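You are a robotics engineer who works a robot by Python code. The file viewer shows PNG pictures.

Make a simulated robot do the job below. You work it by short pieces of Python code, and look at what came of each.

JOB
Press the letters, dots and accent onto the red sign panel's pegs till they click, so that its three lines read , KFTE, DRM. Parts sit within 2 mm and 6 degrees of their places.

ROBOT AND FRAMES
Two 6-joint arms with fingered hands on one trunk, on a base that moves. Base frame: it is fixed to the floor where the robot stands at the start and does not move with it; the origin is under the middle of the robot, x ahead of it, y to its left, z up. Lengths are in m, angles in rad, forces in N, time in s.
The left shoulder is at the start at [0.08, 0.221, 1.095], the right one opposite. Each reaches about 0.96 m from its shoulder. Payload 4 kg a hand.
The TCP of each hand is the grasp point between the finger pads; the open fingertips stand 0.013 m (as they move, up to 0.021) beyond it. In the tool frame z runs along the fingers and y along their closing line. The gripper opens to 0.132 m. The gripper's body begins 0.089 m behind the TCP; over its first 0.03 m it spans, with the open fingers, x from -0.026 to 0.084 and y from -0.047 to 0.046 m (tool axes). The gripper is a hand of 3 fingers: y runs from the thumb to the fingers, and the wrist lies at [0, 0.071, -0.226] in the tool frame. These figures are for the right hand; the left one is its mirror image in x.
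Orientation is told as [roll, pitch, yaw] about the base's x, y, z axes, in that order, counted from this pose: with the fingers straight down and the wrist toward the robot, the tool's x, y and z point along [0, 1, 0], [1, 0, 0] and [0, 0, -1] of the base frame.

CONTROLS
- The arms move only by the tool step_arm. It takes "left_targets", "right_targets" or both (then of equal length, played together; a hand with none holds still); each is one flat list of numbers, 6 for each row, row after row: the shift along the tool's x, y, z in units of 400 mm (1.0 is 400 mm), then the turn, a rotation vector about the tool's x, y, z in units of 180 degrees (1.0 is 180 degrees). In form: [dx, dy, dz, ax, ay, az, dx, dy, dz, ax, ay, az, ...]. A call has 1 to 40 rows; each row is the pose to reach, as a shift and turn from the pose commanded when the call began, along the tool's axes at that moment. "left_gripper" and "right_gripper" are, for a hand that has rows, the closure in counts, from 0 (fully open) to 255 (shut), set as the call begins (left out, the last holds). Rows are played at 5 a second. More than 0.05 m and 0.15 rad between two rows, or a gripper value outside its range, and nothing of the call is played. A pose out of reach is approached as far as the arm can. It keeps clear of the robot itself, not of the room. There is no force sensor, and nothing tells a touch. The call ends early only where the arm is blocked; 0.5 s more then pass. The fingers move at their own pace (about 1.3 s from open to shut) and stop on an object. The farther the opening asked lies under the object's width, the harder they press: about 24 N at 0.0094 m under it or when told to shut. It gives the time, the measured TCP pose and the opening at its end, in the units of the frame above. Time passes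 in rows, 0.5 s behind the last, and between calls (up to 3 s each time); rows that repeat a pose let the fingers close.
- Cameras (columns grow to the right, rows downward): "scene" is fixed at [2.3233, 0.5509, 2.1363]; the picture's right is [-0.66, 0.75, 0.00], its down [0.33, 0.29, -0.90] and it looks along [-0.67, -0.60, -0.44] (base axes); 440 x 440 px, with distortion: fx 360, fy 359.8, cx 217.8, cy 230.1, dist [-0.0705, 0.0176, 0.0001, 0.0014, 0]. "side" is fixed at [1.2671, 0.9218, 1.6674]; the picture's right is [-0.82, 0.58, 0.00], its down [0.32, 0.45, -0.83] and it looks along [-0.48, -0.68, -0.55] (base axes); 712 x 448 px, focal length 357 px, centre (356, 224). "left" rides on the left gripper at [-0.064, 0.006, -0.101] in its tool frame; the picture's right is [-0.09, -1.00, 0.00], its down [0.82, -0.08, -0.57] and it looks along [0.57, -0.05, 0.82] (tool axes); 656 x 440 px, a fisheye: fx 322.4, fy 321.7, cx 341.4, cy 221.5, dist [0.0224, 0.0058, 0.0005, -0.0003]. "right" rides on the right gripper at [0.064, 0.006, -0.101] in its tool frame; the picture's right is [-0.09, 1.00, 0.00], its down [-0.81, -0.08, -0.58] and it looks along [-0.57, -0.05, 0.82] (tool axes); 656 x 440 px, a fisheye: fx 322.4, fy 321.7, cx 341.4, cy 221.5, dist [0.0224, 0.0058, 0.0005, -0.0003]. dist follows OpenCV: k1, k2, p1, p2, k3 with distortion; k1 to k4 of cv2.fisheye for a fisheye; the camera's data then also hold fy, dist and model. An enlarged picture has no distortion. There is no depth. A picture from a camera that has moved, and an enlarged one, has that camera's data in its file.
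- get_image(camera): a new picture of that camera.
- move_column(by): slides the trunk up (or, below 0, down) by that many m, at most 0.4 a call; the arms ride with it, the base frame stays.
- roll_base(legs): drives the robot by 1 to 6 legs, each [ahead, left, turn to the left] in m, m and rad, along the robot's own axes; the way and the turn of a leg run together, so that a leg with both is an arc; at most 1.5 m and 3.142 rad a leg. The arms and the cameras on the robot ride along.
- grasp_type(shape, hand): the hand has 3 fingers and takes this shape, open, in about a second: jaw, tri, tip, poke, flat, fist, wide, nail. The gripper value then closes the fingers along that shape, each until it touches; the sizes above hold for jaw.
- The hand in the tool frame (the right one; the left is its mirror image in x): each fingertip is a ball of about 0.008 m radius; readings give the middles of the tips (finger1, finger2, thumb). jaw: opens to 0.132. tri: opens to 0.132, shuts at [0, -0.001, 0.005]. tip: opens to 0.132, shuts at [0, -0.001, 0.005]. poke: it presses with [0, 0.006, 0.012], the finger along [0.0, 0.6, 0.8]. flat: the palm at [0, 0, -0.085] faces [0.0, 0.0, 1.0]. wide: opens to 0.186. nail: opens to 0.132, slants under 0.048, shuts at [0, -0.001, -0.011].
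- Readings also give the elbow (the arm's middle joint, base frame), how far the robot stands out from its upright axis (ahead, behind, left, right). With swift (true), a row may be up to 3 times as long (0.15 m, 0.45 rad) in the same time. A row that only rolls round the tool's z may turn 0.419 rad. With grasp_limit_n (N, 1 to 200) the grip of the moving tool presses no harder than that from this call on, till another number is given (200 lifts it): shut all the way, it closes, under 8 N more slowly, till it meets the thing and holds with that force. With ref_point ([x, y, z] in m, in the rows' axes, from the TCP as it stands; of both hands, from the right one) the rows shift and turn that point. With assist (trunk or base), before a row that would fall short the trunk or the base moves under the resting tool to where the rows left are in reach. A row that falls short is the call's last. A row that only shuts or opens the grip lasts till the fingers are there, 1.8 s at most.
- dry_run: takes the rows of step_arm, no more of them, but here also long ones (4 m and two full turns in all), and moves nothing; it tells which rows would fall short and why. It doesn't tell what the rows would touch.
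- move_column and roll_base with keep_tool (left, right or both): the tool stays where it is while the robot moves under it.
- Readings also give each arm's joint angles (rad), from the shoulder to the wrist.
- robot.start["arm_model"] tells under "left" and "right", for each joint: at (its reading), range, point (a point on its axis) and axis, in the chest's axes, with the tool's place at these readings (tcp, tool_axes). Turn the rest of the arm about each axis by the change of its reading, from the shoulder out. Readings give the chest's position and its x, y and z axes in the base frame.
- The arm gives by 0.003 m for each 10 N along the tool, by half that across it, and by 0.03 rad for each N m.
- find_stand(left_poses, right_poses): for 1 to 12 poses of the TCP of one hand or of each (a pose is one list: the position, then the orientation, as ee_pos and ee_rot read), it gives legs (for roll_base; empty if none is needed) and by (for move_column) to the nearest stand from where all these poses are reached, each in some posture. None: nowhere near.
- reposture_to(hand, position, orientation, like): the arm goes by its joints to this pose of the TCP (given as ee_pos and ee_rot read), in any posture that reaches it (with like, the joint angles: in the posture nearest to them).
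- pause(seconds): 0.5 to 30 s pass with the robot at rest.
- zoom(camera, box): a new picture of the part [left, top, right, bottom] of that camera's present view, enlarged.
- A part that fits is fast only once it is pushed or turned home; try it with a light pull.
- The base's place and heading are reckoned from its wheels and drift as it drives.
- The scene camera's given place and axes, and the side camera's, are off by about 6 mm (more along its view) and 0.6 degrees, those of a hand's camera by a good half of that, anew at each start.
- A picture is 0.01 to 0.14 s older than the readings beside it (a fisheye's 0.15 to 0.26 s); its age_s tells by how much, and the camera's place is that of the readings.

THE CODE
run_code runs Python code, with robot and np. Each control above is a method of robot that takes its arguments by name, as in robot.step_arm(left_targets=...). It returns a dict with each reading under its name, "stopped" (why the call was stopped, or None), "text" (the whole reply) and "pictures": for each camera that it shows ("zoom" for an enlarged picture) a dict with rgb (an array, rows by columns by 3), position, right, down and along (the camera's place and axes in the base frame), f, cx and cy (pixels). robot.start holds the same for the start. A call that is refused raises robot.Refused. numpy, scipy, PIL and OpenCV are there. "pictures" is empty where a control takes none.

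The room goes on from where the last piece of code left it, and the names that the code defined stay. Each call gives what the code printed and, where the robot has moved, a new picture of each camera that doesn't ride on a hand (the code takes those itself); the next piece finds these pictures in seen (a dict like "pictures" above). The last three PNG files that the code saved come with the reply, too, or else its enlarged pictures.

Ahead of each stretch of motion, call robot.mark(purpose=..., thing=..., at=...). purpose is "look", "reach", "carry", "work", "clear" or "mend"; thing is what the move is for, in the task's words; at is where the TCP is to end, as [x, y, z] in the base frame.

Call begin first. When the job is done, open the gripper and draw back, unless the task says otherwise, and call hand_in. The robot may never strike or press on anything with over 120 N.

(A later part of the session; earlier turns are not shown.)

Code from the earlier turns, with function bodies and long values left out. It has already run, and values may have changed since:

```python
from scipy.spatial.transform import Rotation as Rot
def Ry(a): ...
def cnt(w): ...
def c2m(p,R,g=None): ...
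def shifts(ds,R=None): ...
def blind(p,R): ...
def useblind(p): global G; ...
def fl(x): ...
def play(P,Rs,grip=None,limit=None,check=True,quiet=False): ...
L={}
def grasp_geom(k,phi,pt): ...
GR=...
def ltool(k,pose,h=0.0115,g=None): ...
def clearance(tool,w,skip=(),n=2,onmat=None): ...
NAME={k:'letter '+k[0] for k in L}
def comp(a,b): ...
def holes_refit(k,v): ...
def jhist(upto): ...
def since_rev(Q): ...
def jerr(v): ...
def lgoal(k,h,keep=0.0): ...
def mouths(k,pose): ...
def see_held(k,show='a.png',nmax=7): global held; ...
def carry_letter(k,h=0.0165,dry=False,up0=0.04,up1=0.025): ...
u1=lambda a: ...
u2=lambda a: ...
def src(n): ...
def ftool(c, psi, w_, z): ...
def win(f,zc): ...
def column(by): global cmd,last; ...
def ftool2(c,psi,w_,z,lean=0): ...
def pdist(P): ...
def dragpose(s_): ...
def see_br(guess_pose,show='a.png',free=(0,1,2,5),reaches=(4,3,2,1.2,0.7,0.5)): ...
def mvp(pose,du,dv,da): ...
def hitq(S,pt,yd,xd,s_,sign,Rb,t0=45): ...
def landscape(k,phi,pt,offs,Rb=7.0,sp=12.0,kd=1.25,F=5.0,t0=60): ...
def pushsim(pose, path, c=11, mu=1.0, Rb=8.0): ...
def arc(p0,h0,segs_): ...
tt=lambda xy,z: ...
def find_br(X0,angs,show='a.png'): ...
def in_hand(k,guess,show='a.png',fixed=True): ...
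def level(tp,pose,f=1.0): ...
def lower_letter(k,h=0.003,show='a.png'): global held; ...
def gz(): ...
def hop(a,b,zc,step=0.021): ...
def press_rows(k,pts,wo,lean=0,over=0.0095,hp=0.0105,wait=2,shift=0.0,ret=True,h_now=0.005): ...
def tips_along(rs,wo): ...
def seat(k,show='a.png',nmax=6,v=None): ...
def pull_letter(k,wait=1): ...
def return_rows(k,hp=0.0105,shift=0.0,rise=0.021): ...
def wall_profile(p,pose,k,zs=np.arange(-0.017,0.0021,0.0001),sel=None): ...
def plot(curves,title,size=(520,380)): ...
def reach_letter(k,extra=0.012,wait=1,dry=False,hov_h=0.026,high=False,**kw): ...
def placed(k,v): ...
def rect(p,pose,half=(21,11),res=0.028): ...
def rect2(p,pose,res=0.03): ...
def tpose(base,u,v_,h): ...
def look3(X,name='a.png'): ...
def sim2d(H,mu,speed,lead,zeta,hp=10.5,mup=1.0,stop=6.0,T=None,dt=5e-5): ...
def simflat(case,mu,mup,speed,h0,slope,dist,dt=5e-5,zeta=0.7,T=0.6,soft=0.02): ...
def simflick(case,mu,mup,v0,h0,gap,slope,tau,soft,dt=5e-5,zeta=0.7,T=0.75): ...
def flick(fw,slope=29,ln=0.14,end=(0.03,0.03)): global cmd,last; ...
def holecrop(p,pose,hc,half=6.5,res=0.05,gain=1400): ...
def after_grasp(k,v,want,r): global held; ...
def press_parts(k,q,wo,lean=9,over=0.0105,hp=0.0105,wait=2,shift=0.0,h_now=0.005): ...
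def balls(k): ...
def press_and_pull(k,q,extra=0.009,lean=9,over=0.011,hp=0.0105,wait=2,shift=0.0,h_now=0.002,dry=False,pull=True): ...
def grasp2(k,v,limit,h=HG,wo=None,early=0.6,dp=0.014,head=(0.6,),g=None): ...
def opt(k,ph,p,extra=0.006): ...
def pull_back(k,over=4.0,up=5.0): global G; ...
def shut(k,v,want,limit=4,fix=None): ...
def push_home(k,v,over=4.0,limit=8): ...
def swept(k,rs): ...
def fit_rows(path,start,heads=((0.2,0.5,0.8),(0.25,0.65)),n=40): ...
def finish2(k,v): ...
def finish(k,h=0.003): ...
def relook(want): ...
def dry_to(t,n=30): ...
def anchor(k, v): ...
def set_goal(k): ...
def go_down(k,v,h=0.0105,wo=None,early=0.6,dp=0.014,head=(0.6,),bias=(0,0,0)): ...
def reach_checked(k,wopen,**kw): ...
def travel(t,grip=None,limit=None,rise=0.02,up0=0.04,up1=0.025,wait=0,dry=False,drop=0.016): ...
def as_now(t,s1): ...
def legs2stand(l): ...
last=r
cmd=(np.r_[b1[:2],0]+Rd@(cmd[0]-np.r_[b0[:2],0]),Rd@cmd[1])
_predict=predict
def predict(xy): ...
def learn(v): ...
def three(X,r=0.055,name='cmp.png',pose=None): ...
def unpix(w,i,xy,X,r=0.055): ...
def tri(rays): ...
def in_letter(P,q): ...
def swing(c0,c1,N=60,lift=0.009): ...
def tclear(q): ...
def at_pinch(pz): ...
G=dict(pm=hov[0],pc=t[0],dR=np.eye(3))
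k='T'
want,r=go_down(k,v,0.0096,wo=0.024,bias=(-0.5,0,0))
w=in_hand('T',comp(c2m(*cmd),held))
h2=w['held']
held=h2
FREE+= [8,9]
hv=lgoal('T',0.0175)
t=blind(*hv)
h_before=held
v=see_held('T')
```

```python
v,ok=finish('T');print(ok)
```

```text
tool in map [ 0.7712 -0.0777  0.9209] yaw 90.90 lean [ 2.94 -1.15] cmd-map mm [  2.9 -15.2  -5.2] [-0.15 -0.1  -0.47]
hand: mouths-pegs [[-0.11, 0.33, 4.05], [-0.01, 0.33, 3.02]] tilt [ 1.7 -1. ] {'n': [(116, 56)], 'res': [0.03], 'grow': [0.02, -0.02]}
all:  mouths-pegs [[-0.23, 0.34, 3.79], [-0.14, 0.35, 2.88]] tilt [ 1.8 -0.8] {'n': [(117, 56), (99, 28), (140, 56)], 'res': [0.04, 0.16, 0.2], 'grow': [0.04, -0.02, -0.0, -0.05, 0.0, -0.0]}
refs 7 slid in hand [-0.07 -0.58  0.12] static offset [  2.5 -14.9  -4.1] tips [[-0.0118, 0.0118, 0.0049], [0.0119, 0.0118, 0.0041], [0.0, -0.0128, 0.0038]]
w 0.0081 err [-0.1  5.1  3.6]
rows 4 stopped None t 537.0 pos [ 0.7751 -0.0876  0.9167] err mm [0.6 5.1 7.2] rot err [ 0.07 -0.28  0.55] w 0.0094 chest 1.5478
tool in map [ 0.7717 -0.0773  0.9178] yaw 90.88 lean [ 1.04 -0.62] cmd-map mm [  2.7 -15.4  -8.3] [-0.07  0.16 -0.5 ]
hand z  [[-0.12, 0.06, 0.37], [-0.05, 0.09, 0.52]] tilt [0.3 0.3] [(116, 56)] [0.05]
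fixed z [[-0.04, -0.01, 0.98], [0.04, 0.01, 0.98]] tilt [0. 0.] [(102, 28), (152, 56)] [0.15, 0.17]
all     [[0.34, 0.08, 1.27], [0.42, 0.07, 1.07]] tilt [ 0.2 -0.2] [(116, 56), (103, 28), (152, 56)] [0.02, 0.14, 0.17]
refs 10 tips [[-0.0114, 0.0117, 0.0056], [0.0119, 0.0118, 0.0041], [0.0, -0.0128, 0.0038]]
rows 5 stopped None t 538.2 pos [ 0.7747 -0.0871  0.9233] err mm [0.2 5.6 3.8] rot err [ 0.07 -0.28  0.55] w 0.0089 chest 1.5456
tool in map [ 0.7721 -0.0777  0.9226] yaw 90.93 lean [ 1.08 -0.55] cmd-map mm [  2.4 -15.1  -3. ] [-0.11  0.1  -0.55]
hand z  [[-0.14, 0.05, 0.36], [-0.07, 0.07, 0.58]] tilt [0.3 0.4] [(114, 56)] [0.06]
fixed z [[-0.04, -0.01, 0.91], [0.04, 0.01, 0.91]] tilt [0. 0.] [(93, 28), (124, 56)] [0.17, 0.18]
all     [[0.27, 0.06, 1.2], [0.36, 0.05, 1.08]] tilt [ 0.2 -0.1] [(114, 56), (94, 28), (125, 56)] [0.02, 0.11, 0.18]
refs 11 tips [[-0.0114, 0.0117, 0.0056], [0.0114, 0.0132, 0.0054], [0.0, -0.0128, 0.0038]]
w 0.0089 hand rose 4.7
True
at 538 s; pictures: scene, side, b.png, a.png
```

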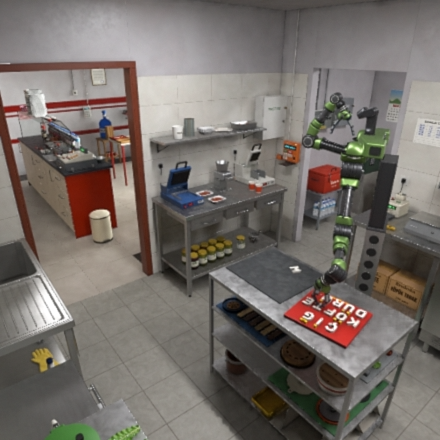

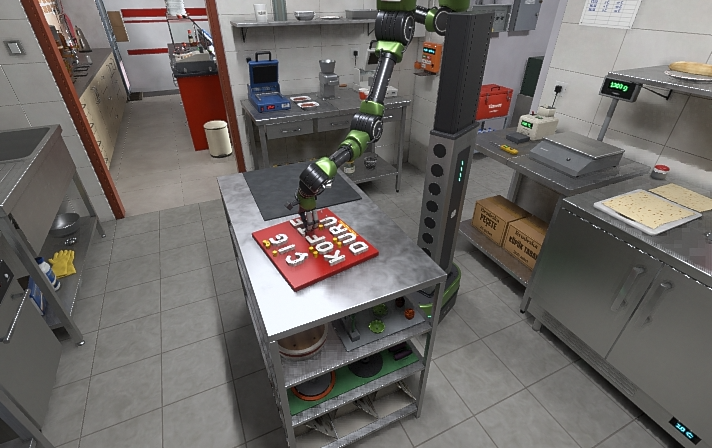

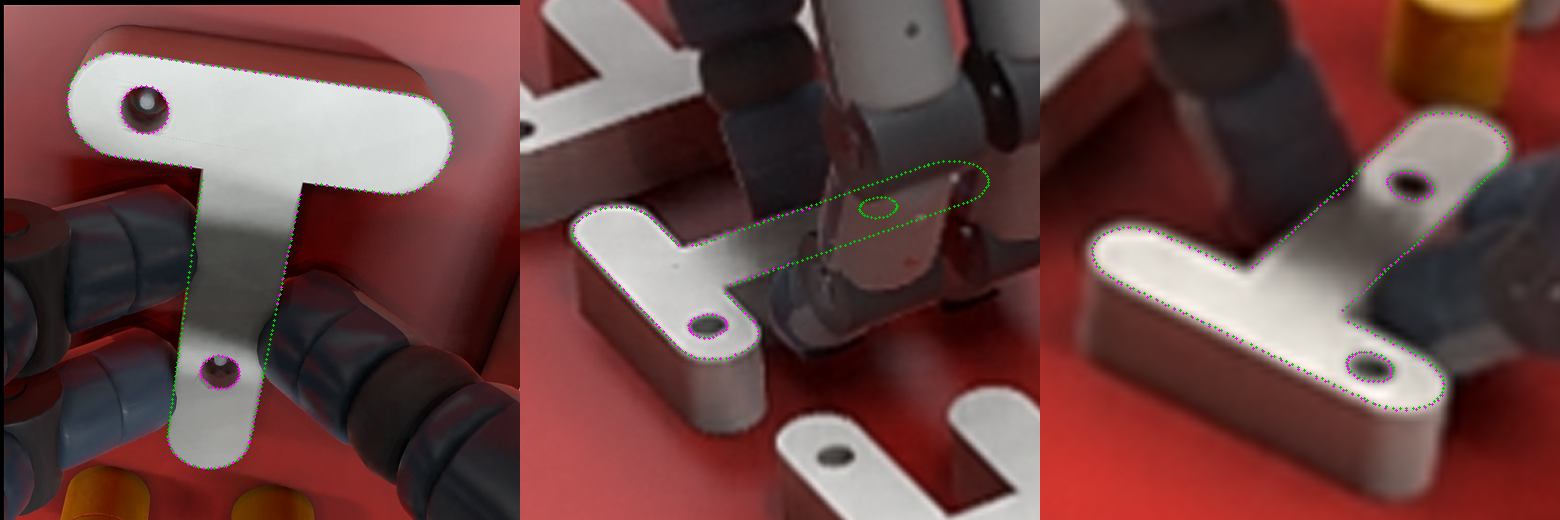

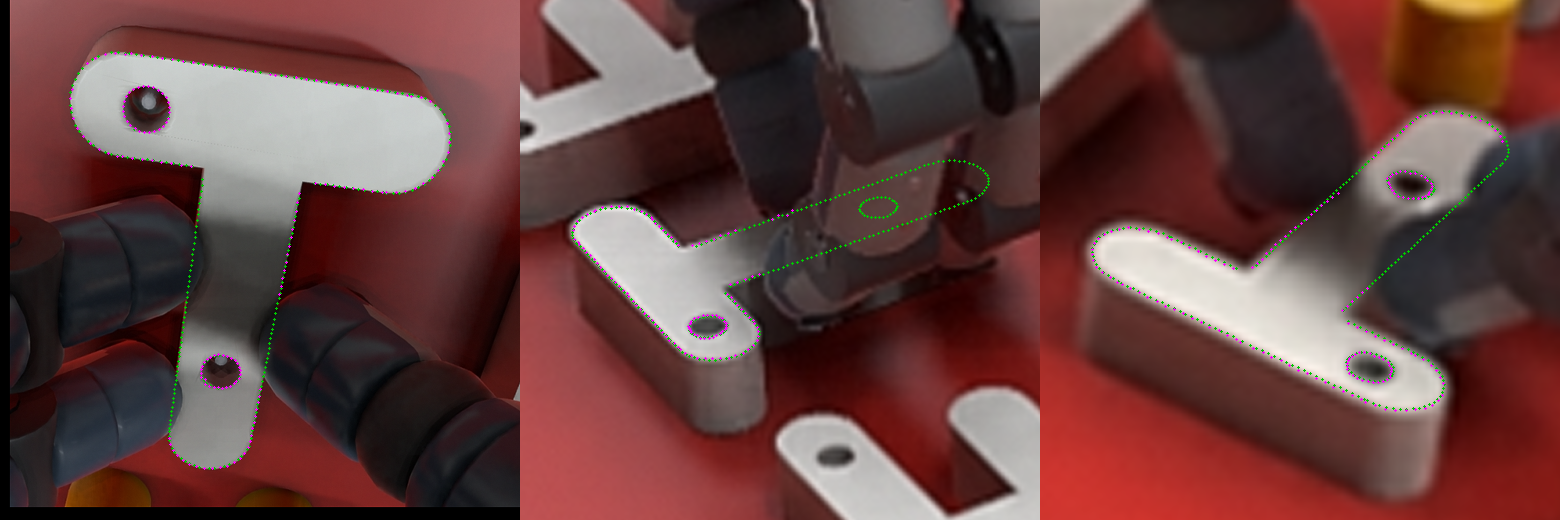

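```python
placed('T',v);print([(wv,clearance(c2m(*cmd),wv,['T'],2)) for wv in(0.034,0.040,0.044)])
DELTA=np.array([-0.0028,-0.0030,-0.0015])
k='M';v=reach_checked(k,0.038);print(((G['pc']-G['pm']-_predict(G['pm'][:2]))*1000).round(1))
```

```text
[(0.034, [(6.6, 'E', 'th'), (13.6, 'F', 'f1')]), (0.04, [(4.3, 'E', 'th'), (11.5, 'F', 'f1')]), (0.044, [(2.7, 'E', 'th'), (10.0, 'F', 'f1')])]
0 [ 0.7745 -0.0927  0.9281] yaw 90 lean 1 [ 1.6947  0.42    1.0695  0.6396 -1.7302  1.2227]
4 [ 0.697  -0.1864  0.9646] yaw 85 lean 1 [ 1.5543  0.1289  1.5842  0.6845 -1.8796  1.4082]
8 [ 0.5874 -0.3191  0.9623] yaw 69 lean 0 [ 1.2135 -0.1379  1.8715  0.7007 -1.8602  1.4763]
12 [ 0.5206 -0.3999  0.9417] yaw 54 lean 0 [ 0.9025 -0.2085  1.8759  0.698  -1.7789  1.4724]
16 [ 0.5206 -0.3999  0.9272] yaw 54 lean 0 [ 0.9025 -0.2072  1.8326  0.6928 -1.7466  1.4449]
17 [ 0.5206 -0.3999  0.9271] yaw 54 lean 0 [ 0.9025 -0.2072  1.8323  0.6928 -1.7464  1.4448]
[18] every row is in reach
left fingertips at
rows 18 stopped None t 542.9 pos [ 0.5235 -0.3979  0.93  ] err mm [2.9 2.  2.9] rot err [-0.16 -0.03  0.56] w 0.0369 chest 1.5469
seen M.0:0.10 M.1:0.10
tool in map [ 0.5219 -0.3847  0.9316] yaw 54.35 lean [ 0.03 -0.03] cmd-map mm [ -1.3 -15.2  -4.5] [-0.03  0.03 -0.07]
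letter seen off by mm [-0.23  0.21 -0.66] [ 0.   0.  -0.2] {'n': [(148, 56)], 'res': [0.23], 'grow': [0.27, -0.03]}
hover off by [ 2.3  0.8 -0.3]
tool in map [ 0.5222 -0.3849  0.9323] yaw 54.55 lean [ 0.03 -0.03] cmd-map mm [ -1.5 -15.1  -5.1] [-0.03  0.03 -0.27]
{'n': [(148, 56)], 'res': [0.23], 'grow': [0.27, -0.03]}
goal angle -1.24 spacing 39.76 pegs 39.88
on plane: off [-0.01 -0.    0.  ] -0.01 nodes moved 0.36 r 6.16
free fit off [ 0.01 -0.    0.01] [-0.06  0.08 -0.01] {'n': [(177, 56)], 'res': [0.05], 'grow': [0.03, -0.03]}
[[-20.0, -25.8], [-19.8, 22.2], [0.0, -3.9], [20.1, -25.9], [20.1, 22.0]] [[19.9, -17.91], [-19.85, -17.85]]
[-5.4 -3.6 -1.9]
at 543 s; pictures: scene, side, a.png
```

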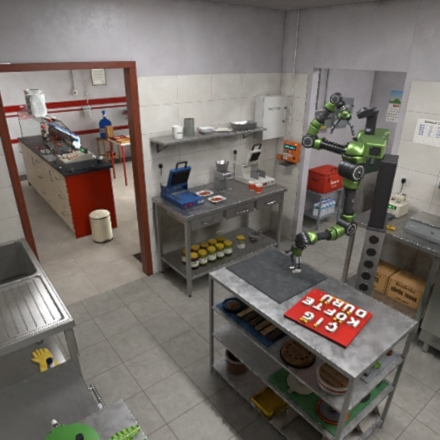

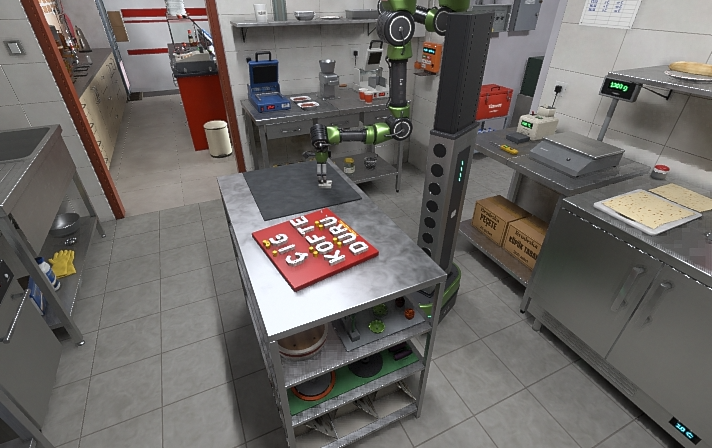

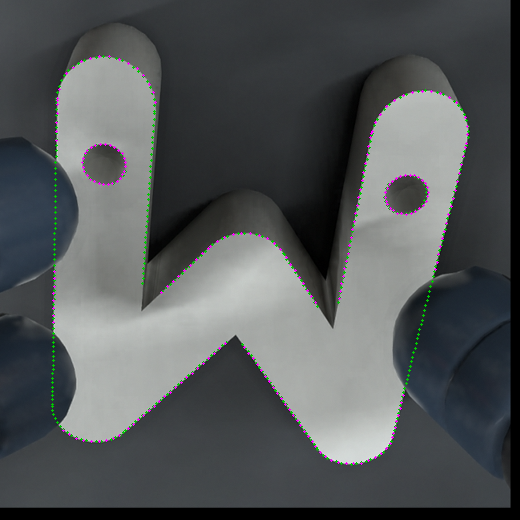

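```python
GR[k]=grasp_geom(k,-90,(0,-1.5));print(GR[k])
for h in(0.0095,0.0105,0.0115): print(h,clearance(ltool(k,L[k]['goal'],h),0.0485,[k],2))
want,r=go_down(k,v,0.0106,wo=0.063,head=(0.3,0.6))
if r['stopped'] is None:
    w=shut(k,v,want,7)
    DELTA=np.array([-0.0032,-0.0048,-0.0015])
    rs=carry_letter(k,h=0.019,dry=True);print(len(rs[0]),swept(k,rs))
```

```text
{'phi': -90, 'c': array([ 0.575, -1.5  ]), 'w': np.float64(0.05095000000000296), 'ang': (0, 0, 0), 'df': np.float64(0.0)}
0.0095 [(-0.6, 'U1', 'th'), (30.1, ('D', 4), 'th')]
0.0105 [(-0.2, 'U1', 'th'), (30.2, ('D', 4), 'th')]
0.0115 [(0.3, 'U1', 'th'), (30.4, ('D', 4), 'th')]
rows 5 stopped None t 544.2 pos [ 0.5162 -0.393   0.9042] err mm [3.4 3.8 2.6] rot err [ 0.01 -0.16  0.21] w 0.0621 chest 1.5469
rows 1 stopped None t 545.4 pos [ 0.5162 -0.3929  0.9042] err mm [3.4 3.9 2.6] rot err [ 0.01 -0.16  0.21] w 0.0488 chest 1.5469
tool in map [ 0.5143 -0.3817  0.9068] yaw 54.26 lean [0. 0.] cmd-map mm [ -1.5 -15.1  -5.1] [-0.03  0.03 -0.27]
off wanted [0. 0. 0.] 0 tips [[-0.0125, 0.0317, 0.0052], [0.0123, 0.0324, 0.0053], [0.0009, -0.033, 0.0032]]
letter moved [-1.59  0.61  0.08] [-0.2 -0.1  0.2] {'n': [(204, 56)], 'res': [0.05], 'grow': [0.03, -0.03]}
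ball centres over its bottom [ 9.8  9.8 11.8] width 0.0488
balls [[32.7, -15.7, -4.0], [33.4, 9.1, -4.0], [-32.0, -2.1, -2.0]] gap [-1.4 -0.6 -1.9] normals deg [ -0.  -0. 180.]
nails over its bottom 2.0
0 [ 0.5128 -0.3968  0.9107] yaw 54 lean 0 [ 0.915  -0.219   1.7907  0.6865 -1.7154  1.3985]
4 [ 0.5377 -0.3617  0.9501] yaw 34 lean 12 [ 1.0457 -0.2617  1.9471  0.5986 -1.9196  0.9474]
8 [ 0.5717 -0.3137  0.9592] yaw 7 lean 26 [ 1.1248 -0.3112  2.0238  0.2625 -1.9271  0.316 ]
12 [ 0.6073 -0.2635  0.9635] yaw -23 lean 28 [ 1.1256 -0.2624  1.9973 -0.174  -1.9276 -0.2083]
16 [ 0.64   -0.2173  0.9639] yaw -52 lean 18 [ 1.1637 -0.1271  1.867  -0.5416 -1.9303 -0.8084]
20 [ 0.6698 -0.1752  0.9598] yaw -80 lean 3 [ 1.2584  0.0248  1.6884 -0.7028 -1.7956 -1.4448]
24 [ 0.6822 -0.1576  0.9413] yaw -91 lean 0 [ 1.3038  0.0455  1.6109 -0.6985 -1.6273 -1.6307]
28 [ 0.6822 -0.1576  0.9341] yaw -91 lean 0 [ 1.3038  0.0462  1.5892 -0.6979 -1.6112 -1.6172]
[29] every row is in reach
left fingertips at
29 [-4, 17, 24, 27, 28, 28, 29, 29, 31, 33, 35, 36, 35, 35, 36, 37, 39, 40, 42, 43, 43, 42, 40, 34, 26, 22, 20, 19, 19]
at 545 s; pictures: scene, side, b.png
```

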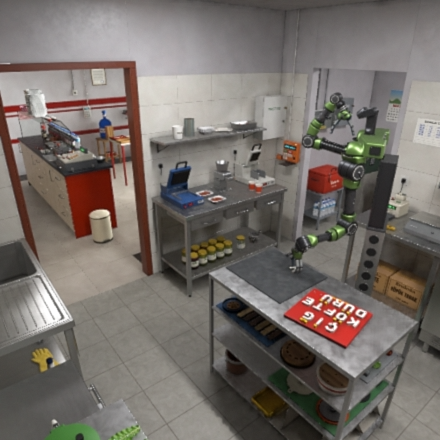

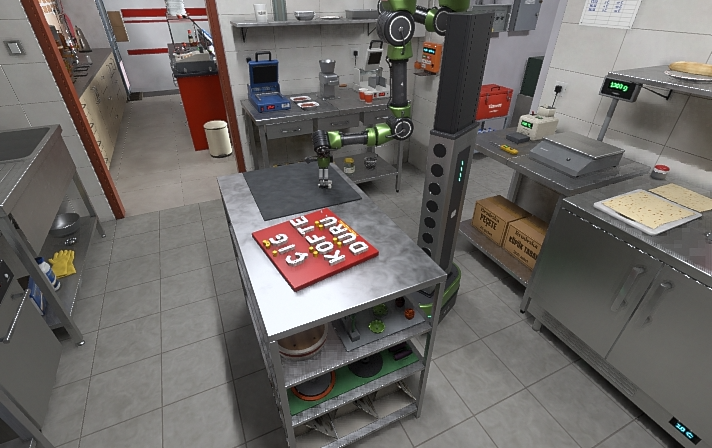

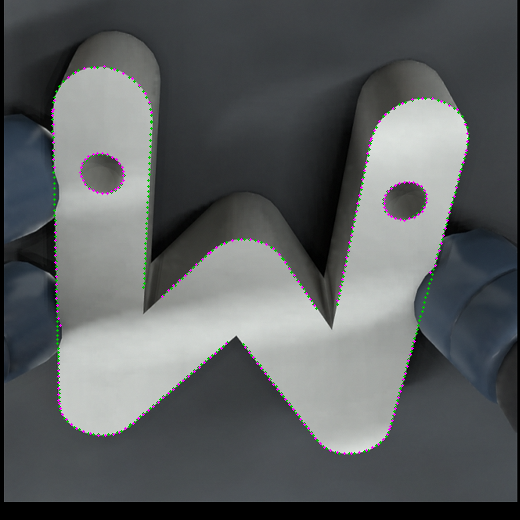

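```python
h_before=held;v=carry_letter(k,h=0.019);print(last['left_gripper_width']);balls(k);print(np.degrees(Rot.from_matrix(h_before[1].T@held[1]).as_rotvec()).round(1),clearance(lgoal(k,0.001),0.0485,[k],2))
```

```text
rows 29 stopped None t 551.6 pos [ 0.6839 -0.1533  0.9367] err mm [1.7 4.3 2.6] rot err [ 0.05 -0.12  0.66] w 0.0484 chest 1.5477
tool in map [ 0.6807 -0.1441  0.9382] yaw -90.84 lean [-0.03 -0.42] cmd-map mm [  1.6 -13.5  -4.2] [-0.03  0.2  -0.58]
hand: mouths-pegs [[0.15, -1.68, 18.84], [-0.26, -1.79, 18.94]] tilt [ 0.1 -0.2] {'n': [(193, 56)], 'res': [0.05], 'grow': [0.04, -0.01]}
all:  mouths-pegs [[-0.18, -1.74, 19.55], [-0.53, -1.85, 19.57]] tilt [ 0.  -0.4] {'n': [(192, 56), (179, 28), (183, 50)], 'res': [0.1, 0.3, 0.17], 'grow': [-0.11, -0.0, -0.19, -0.03, 0.02, 0.06]}
refs 22 slid in hand [-0.35  0.45 -0.85] static offset [  1.5 -14.8  -4.3] tips [[-0.0125, 0.0317, 0.0052], [0.0123, 0.0324, 0.0053], [0.0009, -0.033, 0.0032]]
0.0484
balls [[32.2, -15.4, -4.8], [33.0, 9.4, -4.9], [-32.4, -1.8, -2.9]] gap [-1.8 -1.1 -1.5] normals deg [ -0.  -0. 180.]
[ 0.2  0.  -0.1] [(-0.2, 'U1', 'th'), (31.4, ('D', 4), 'th')]
at 552 s; pictures: scene, side, a.png
```

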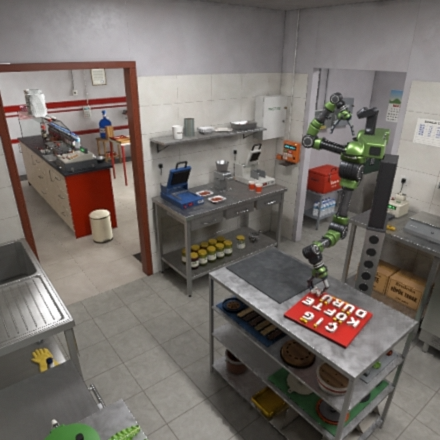

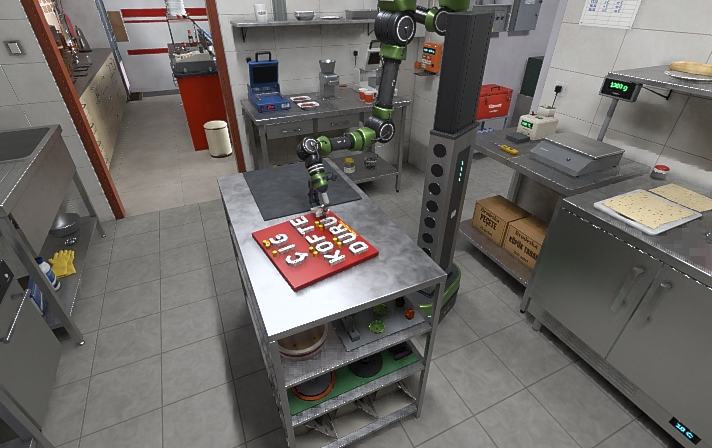

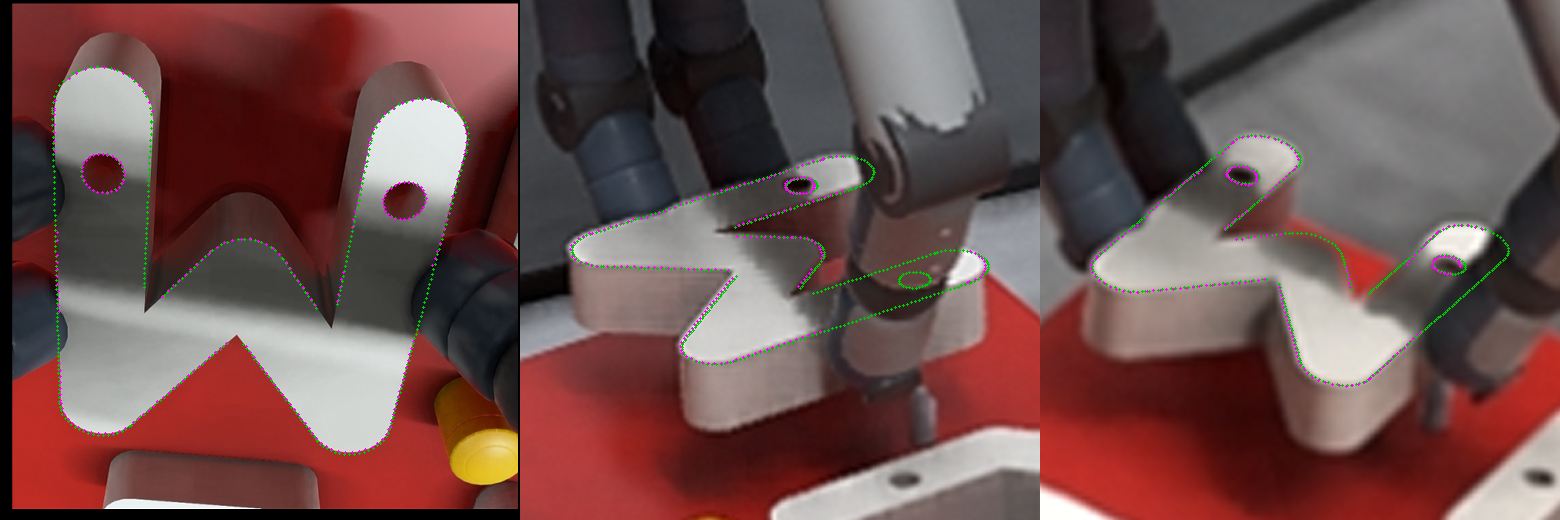

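```python
held=(held[0]+[0.00015,-0.0001,0.0003],held[1])
v,ok=finish(k,0.0035);print(ok)
```

```text
tool in map [ 0.6818 -0.1427  0.9238] yaw -91.31 lean [-0.29  0.06] cmd-map mm [  0.8 -13.4  -5.6] [ 0.2   0.14 -0.61]
hand: mouths-pegs [[0.8, -0.19, 4.83], [0.65, -0.3, 4.8]] tilt [-0.   0.9] {'n': [(195, 56)], 'res': [0.05], 'grow': [0.03, -0.01]}
all:  mouths-pegs [[0.54, -0.2, 5.32], [0.43, -0.32, 5.33]] tilt [0.  0.7] {'n': [(195, 56), (183, 28), (189, 52)], 'res': [0.08, 0.21, 0.13], 'grow': [-0.08, -0.01, -0.15, -0.05, 0.05, 0.1]}
refs 14 slid in hand [-0.12  0.1  -0.14] static offset [  1.5 -14.8  -4.3] tips [[-0.0125, 0.0317, 0.0052], [0.0123, 0.0324, 0.0053], [0.0009, -0.033, 0.0032]]
w 0.0484 err [0.4 4.2 4.7]
rows 4 stopped None t 554.0 pos [ 0.6834 -0.1521  0.9186] err mm [1.5 3.7 8.7] rot err [ 0.38 -0.34  0.23] w 0.0478 chest 1.5474
tool in map [ 0.6812 -0.1424  0.9193] yaw -91.78 lean [-0.1  -0.68] cmd-map mm [  0.6 -13.4  -9.4] [-0.02  0.14 -0.3 ]
hand z  [[-0.04, 0.13, 0.58], [-0.04, 0.01, 0.79]] tilt [0.3 0.2] [(198, 56)] [0.12]
fixed z [[0.0, 0.06, 1.14], [-0.0, -0.06, 1.14]] tilt [0. 0.] [(179, 28), (192, 44)] [0.25, 0.16]
all     [[-0.07, 0.13, 0.82], [0.21, -0.0, 0.93]] tilt [ 0.2 -0.3] [(199, 56), (179, 28), (193, 45)] [0.16, 0.26, 0.13]
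refs 19 tips [[-0.0125, 0.0317, 0.0052], [0.0123, 0.0324, 0.0053], [-0.0001, -0.0317, 0.0046]]
rows 5 stopped None t 555.6 pos [ 0.6831 -0.1501  0.9239] err mm [1.2 5.7 4. ] rot err [-0.07  0.08  0.35] w 0.0485 chest 1.5477
tool in map [ 0.6815 -0.1419  0.9251] yaw -91.68 lean [-0.32 -0.53] cmd-map mm [  0.3 -13.9  -5.2] [ 0.2 -0.  -0.4]
hand z  [[0.04, 0.12, 6.05], [0.04, -0.01, 6.21]] tilt [ 0.2 -0.2] [(196, 56)] [0.2]
fixed z [[0.0, 0.06, 1.33], [-0.0, -0.06, 1.33]] tilt [0. 0.] [(48, 6), (99, 9)] [0.29, 0.26]
all     [[0.69, 0.36, 5.16], [0.69, 0.24, 5.04]] tilt [-0.2 -0.8] [(200, 56), (104, 18), (179, 44)] [0.04, 0.2, 0.16]
refs 21 tips [[-0.0123, 0.0323, 0.0047], [0.0124, 0.033, 0.0045], [0.0008, -0.0326, 0.004]]
w 0.0485 hand rose 5.8
False
at 556 s; pictures: scene, side, b.png, a.png
```

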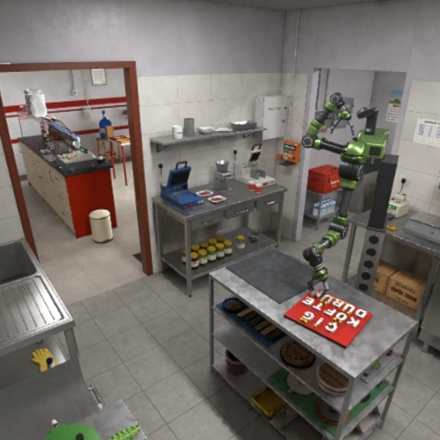

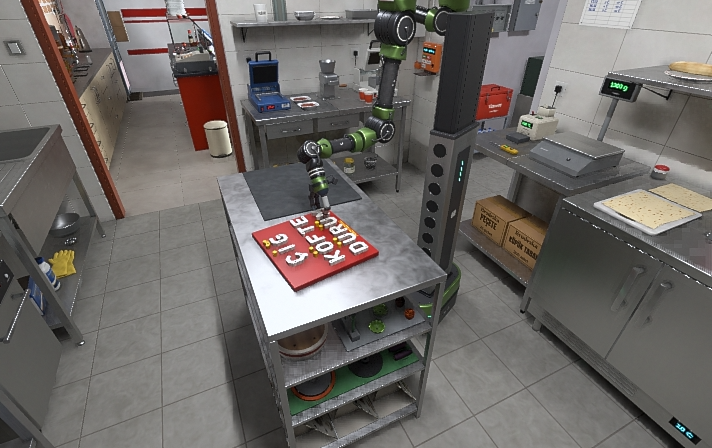

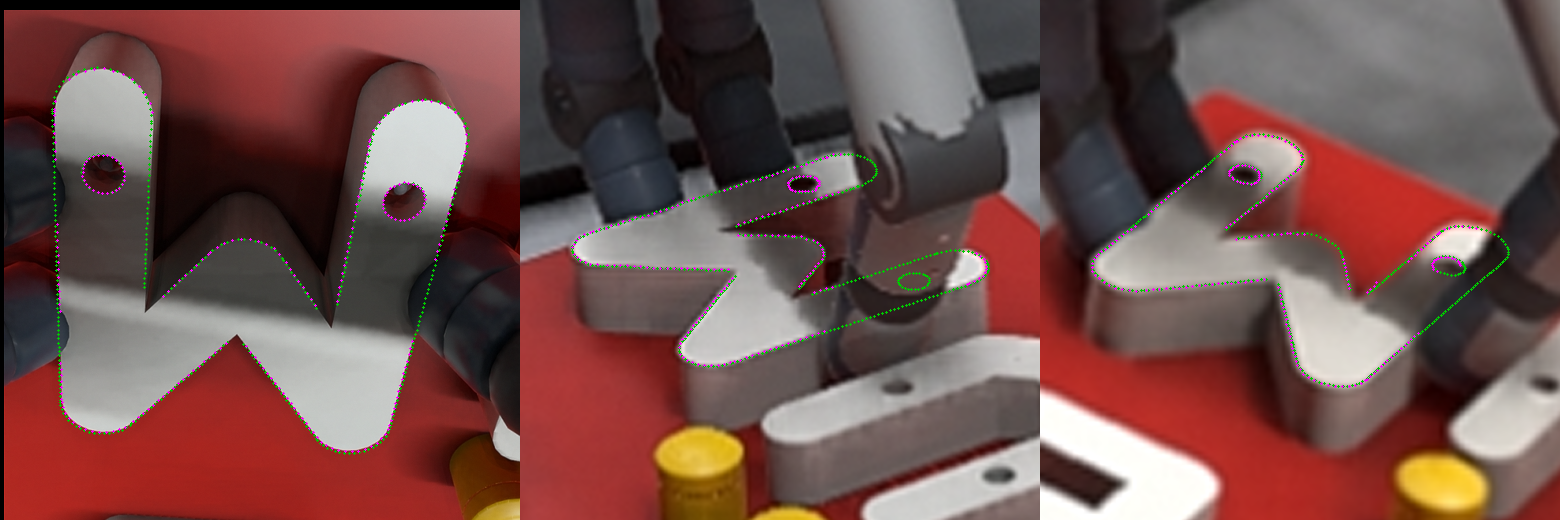

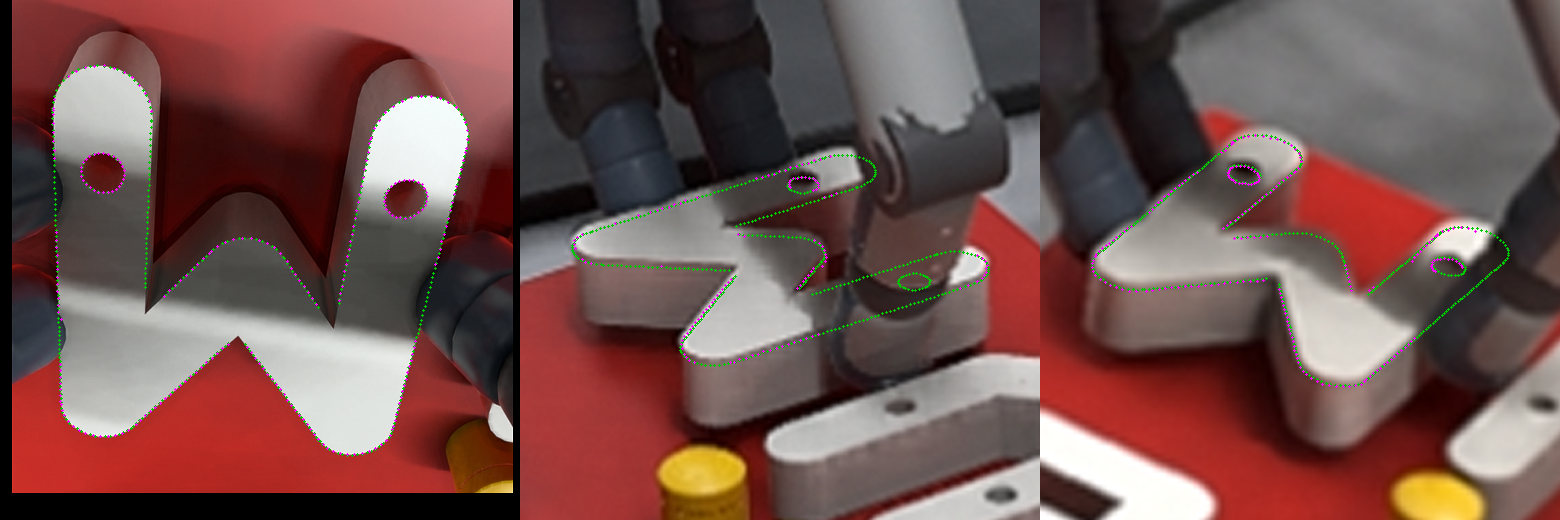

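```python
robot.mark(purpose='mend',thing=NAME[k],at=fl(cmd[0]+[0,0,0.013]))
play(*shifts([(0,0,4),(0,0,10),(0,0,13),(0,0,13.3),(0,0,13.35)]),grip=255,limit=7)
v=see_held(k);balls(k)
```

```text
rows 5 stopped None t 556.8 pos [ 0.6839 -0.1507  0.9365] err mm [2.  5.1 3.3] rot err [-0.07  0.08  0.35] w 0.0489 chest 1.5477
tool in map [ 0.6813 -0.1433  0.937 ] yaw -91.74 lean [-0.3  -0.51] cmd-map mm [  0.6 -12.6  -3.8] [ 0.18 -0.02 -0.34]
hand: mouths-pegs [[0.6, -0.77, 17.25], [0.79, -0.89, 17.67]] tilt [ 0.6 -1.2] {'n': [(194, 56)], 'res': [0.05], 'grow': [0.04, -0.01]}
all:  mouths-pegs [[0.22, -0.82, 18.13], [0.47, -0.95, 18.45]] tilt [ 0.4 -1.6] {'n': [(192, 56), (179, 28), (177, 46)], 'res': [0.16, 0.25, 0.19], 'grow': [-0.17, 0.01, -0.1, 0.09, 0.03, 0.09]}
refs 21 slid in hand [-0.26  0.25 -0.45] static offset [  1.5 -14.8  -4.3] tips [[-0.012, 0.0315, 0.0047], [0.012, 0.0319, 0.0051], [0.0008, -0.0326, 0.004]]
balls [[31.8, -14.7, -3.9], [32.3, 9.3, -4.8], [-32.2, -1.8, -4.3]] gap [-2.2 -1.8 -1.7] normals deg [ -0.  -0. 180.]
at 557 s; pictures: scene, side, a.png
```

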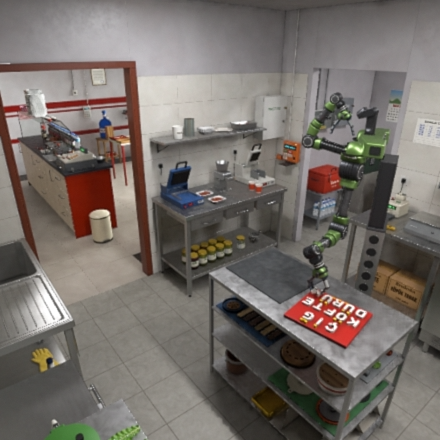

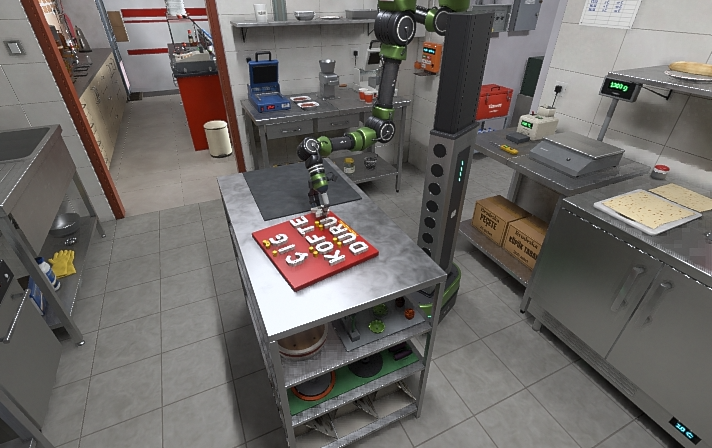

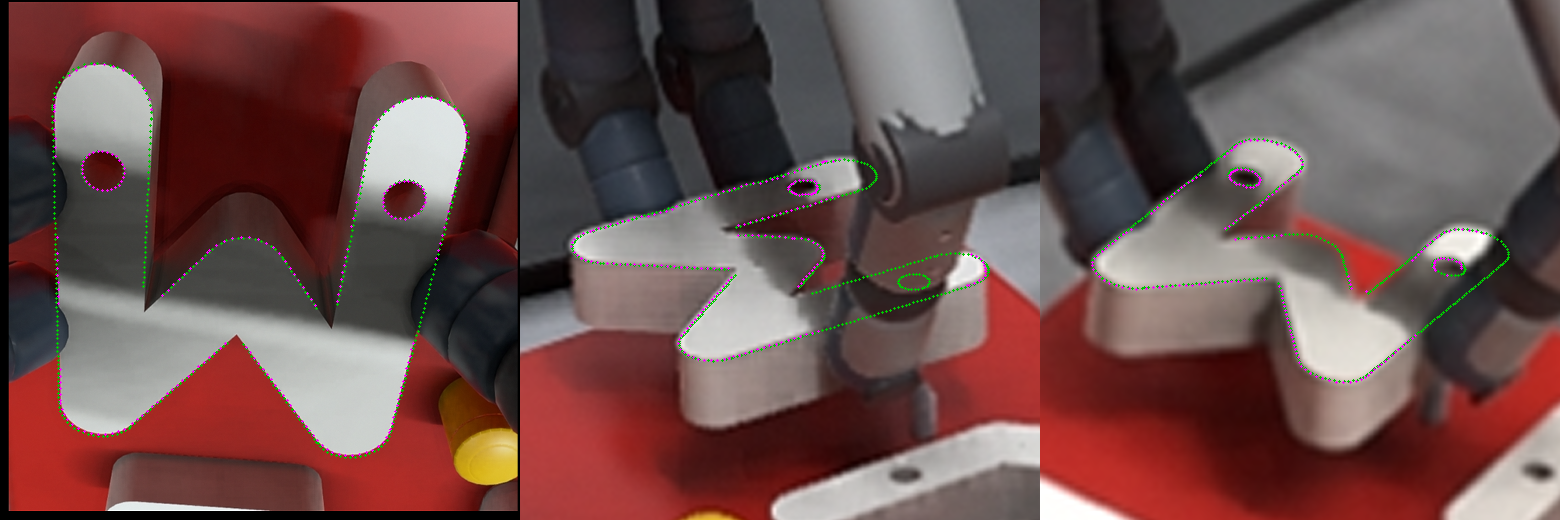

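```python
held=(held[0]+[0.00015,-0.0001,0.0003],held[1])
v,ok=finish(k,0.0035);print(ok)
```

```text
tool in map [ 0.6813 -0.1416  0.9244] yaw -91.18 lean [-0.58  0.86] cmd-map mm [  0.5 -13.2  -6.1] [ 0.03  0.16 -0.52]
hand: mouths-pegs [[0.41, 0.35, 5.26], [0.13, 0.24, 5.52]] tilt [0.4 0.8] {'n': [(200, 56)], 'res': [0.05], 'grow': [0.04, -0.02]}
all:  mouths-pegs [[0.13, 0.35, 5.85], [-0.11, 0.23, 6.17]] tilt [0.5 0.5] {'n': [(199, 56), (184, 28), (186, 53)], 'res': [0.12, 0.19, 0.14], 'grow': [-0.11, -0.0, -0.11, 0.01, 0.06, 0.07]}
refs 14 slid in hand [ 0.04  0.41 -0.03] static offset [  1.5 -14.8  -4.3] tips [[-0.0124, 0.0326, 0.0052], [0.0126, 0.0323, 0.0052], [-0.0006, -0.0322, 0.0028]]
w 0.0486 err [1.5 4.9 4.6]
rows 4 stopped None t 559.2 pos [ 0.6824 -0.1505  0.9175] err mm [0.8 4.6 8.2] rot err [ 0.51 -0.13  0.44] w 0.0483 chest 1.546
tool in map [ 0.6813 -0.1418  0.9192] yaw -91.60 lean [-0.7   0.46] cmd-map mm [  0.3 -13.3 -10. ] [-0.31  0.03 -0.45]
hand z  [[-0.08, 0.11, 0.75], [-0.09, -0.01, 0.88]] tilt [0.2 0.4] [(198, 56)] [0.09]
fixed z [[0.0, 0.06, 1.14], [-0.0, -0.06, 1.14]] tilt [0. 0.] [(178, 28), (189, 50)] [0.22, 0.15]
all     [[0.03, 0.13, 0.84], [0.09, 0.01, 0.98]] tilt [ 0.2 -0.3] [(196, 56), (179, 28), (189, 49)] [0.17, 0.26, 0.13]
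refs 22 tips [[-0.0124, 0.0326, 0.0052], [0.0126, 0.0323, 0.0052], [0.0001, -0.0317, 0.0043]]
rows 5 stopped None t 560.7 pos [ 0.6833 -0.1496  0.9217] err mm [1.7 5.5 2.4] rot err [0.23 0.11 0.43] w 0.0483 chest 1.5464
tool in map [ 0.681  -0.1419  0.9235] yaw -91.69 lean [-0.91  0.57] cmd-map mm [  0.7 -13.2  -4.2] [-0.1  -0.09 -0.37]
hand z  [[0.33, 0.59, 2.84], [0.31, 0.44, 4.32]] tilt [ 2.1 -1.3] [(180, 56)] [0.2]
fixed z [[0.0, 0.06, 3.53], [-0.0, -0.06, 3.53]] tilt [0. 0.] [(150, 20), (186, 50)] [0.11, 0.16]
all     [[-0.12, 0.33, 4.04], [-0.11, 0.2, 3.77]] tilt [-0.4  0.1] [(197, 56), (176, 28), (189, 51)] [0.07, 0.18, 0.18]
refs 21 tips [[-0.0124, 0.0326, 0.0052], [0.0126, 0.0323, 0.0052], [0.0005, -0.033, 0.0037]]
w 0.0483 hand rose 4.3
False
at 561 s; pictures: scene, side, b.png, a.png
```

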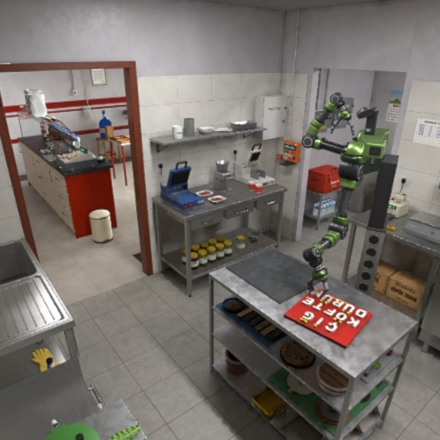

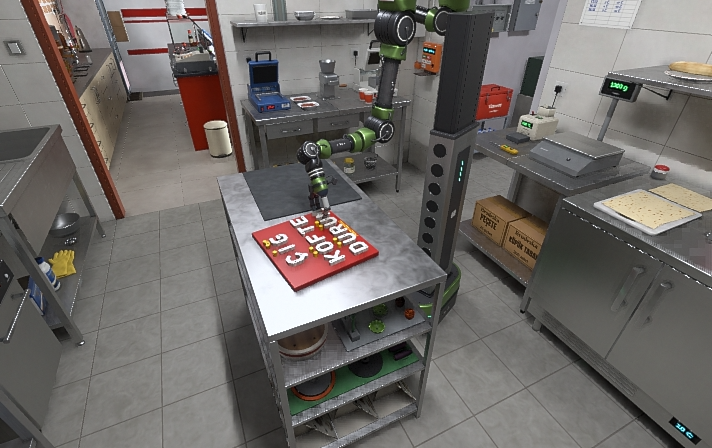

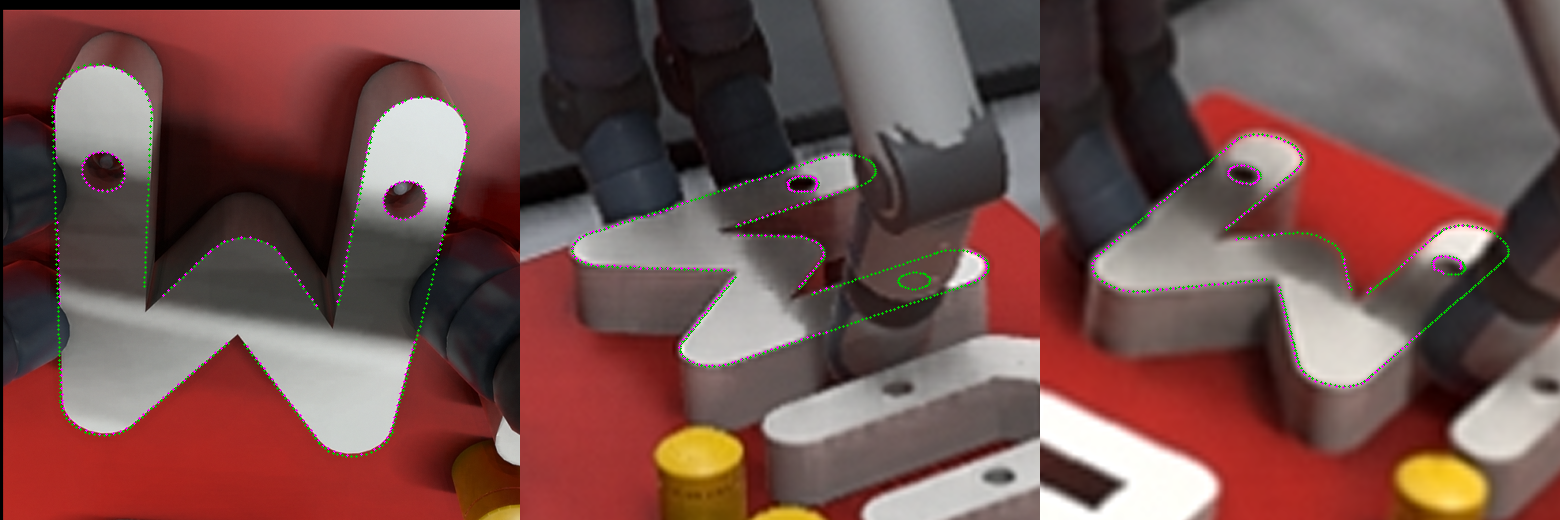

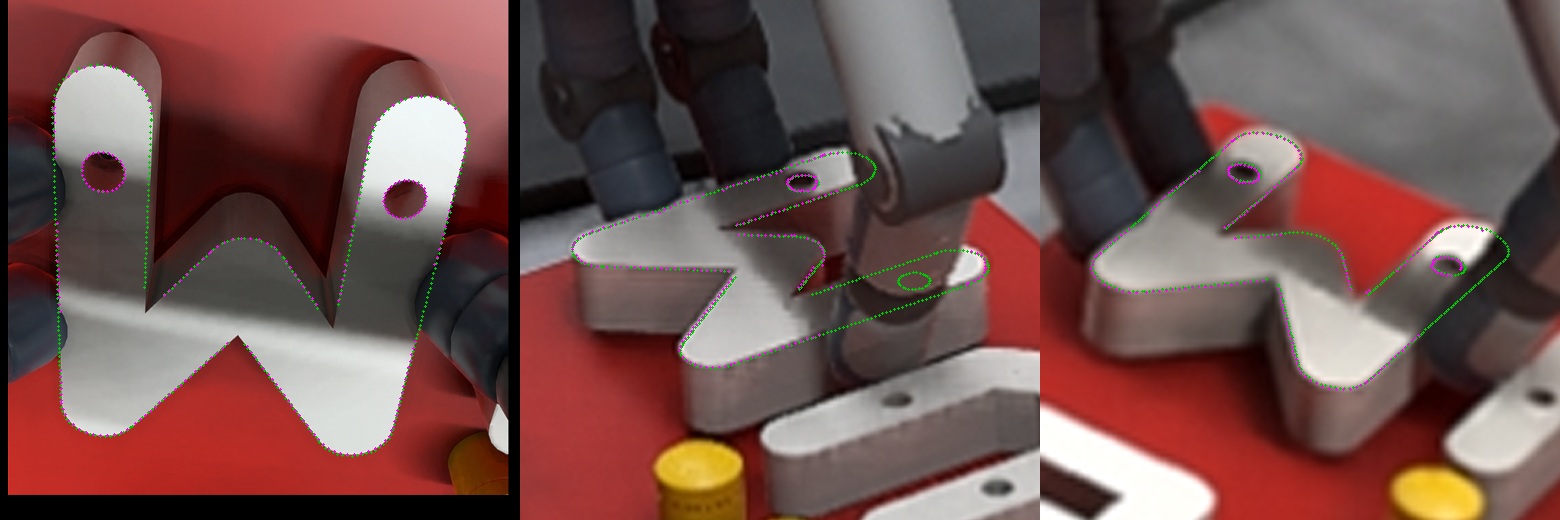

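```python
g_=gz();print(clearance(c2m(*cmd),0.0485,[k],1))
robot.mark(purpose='mend',thing=NAME[k],at=fl(cmd[0]+[0,0,0.016]))
play(*shifts([(0,-1.2,0.3),(0,-1.8,3),(-2,-1.5,10),(-5,-0.5,14.5),(-6,0,15)]),grip=cnt(0.055))
v=seat(k);u1=seat('U1',show='b.png')
```

```text
[(0.9, 'U1', 'th')]
rows 5 stopped None t 562.1 pos [ 0.6765 -0.1495  0.9377] err mm [0.9 5.6 3.4] rot err [0.11 0.17 0.38] w 0.0546 chest 1.5464
tool in map [ 0.6751 -0.1409  0.9378] yaw -91.70 lean [-0.91  0.54] cmd-map mm [  0.6 -14.2  -3.5] [-0.1  -0.05 -0.35]
hand z  [[-0.15, -0.04, 1.77], [-0.16, -0.16, 1.48]] tilt [-0.4  0.7] [(210, 56)] [0.28]
fixed z [[0.0, 0.06, 2.6], [-0.0, -0.06, 2.6]] tilt [0. 0.] [(192, 28), (216, 56)] [0.21, 0.23]
all     [[-0.07, -0.23, 1.95], [0.2, -0.36, 1.99]] tilt [ 0.  -0.6] [(203, 56), (192, 28), (217, 56)] [0.21, 0.21, 0.17]
refs 21 tips [[-0.0125, 0.0363, 0.005], [0.0121, 0.0361, 0.0061], [0.0006, -0.0364, 0.0047]]
tool in map [ 0.6751 -0.1409  0.9378] yaw -91.71 lean [-0.92  0.55] cmd-map mm [  0.6 -14.2  -3.5] [-0.09 -0.07 -0.34]
hand z  [[0.05, -0.01, 0.49], [0.05, -0.03, 0.44]] tilt [-0.1 -0.2] [(147, 28)] [0.04]
fixed z [[0.0, 0.01, 1.11], [-0.0, -0.01, 1.11]] tilt [0. 0.] [(232, 56), (230, 56)] [0.17, 0.18]
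all     [[-0.07, -0.27, 0.94], [-0.25, -0.3, 0.83]] tilt [-0.2 -0. ] [(147, 28), (232, 56), (231, 56)] [0.03, 0.18, 0.18]
refs 21 tips [[-0.0125, 0.0363, 0.005], [0.0121, 0.0361, 0.0061], [0.0006, -0.0364, 0.0047]]
at 562 s; pictures: scene, side, a.png, b.png
```

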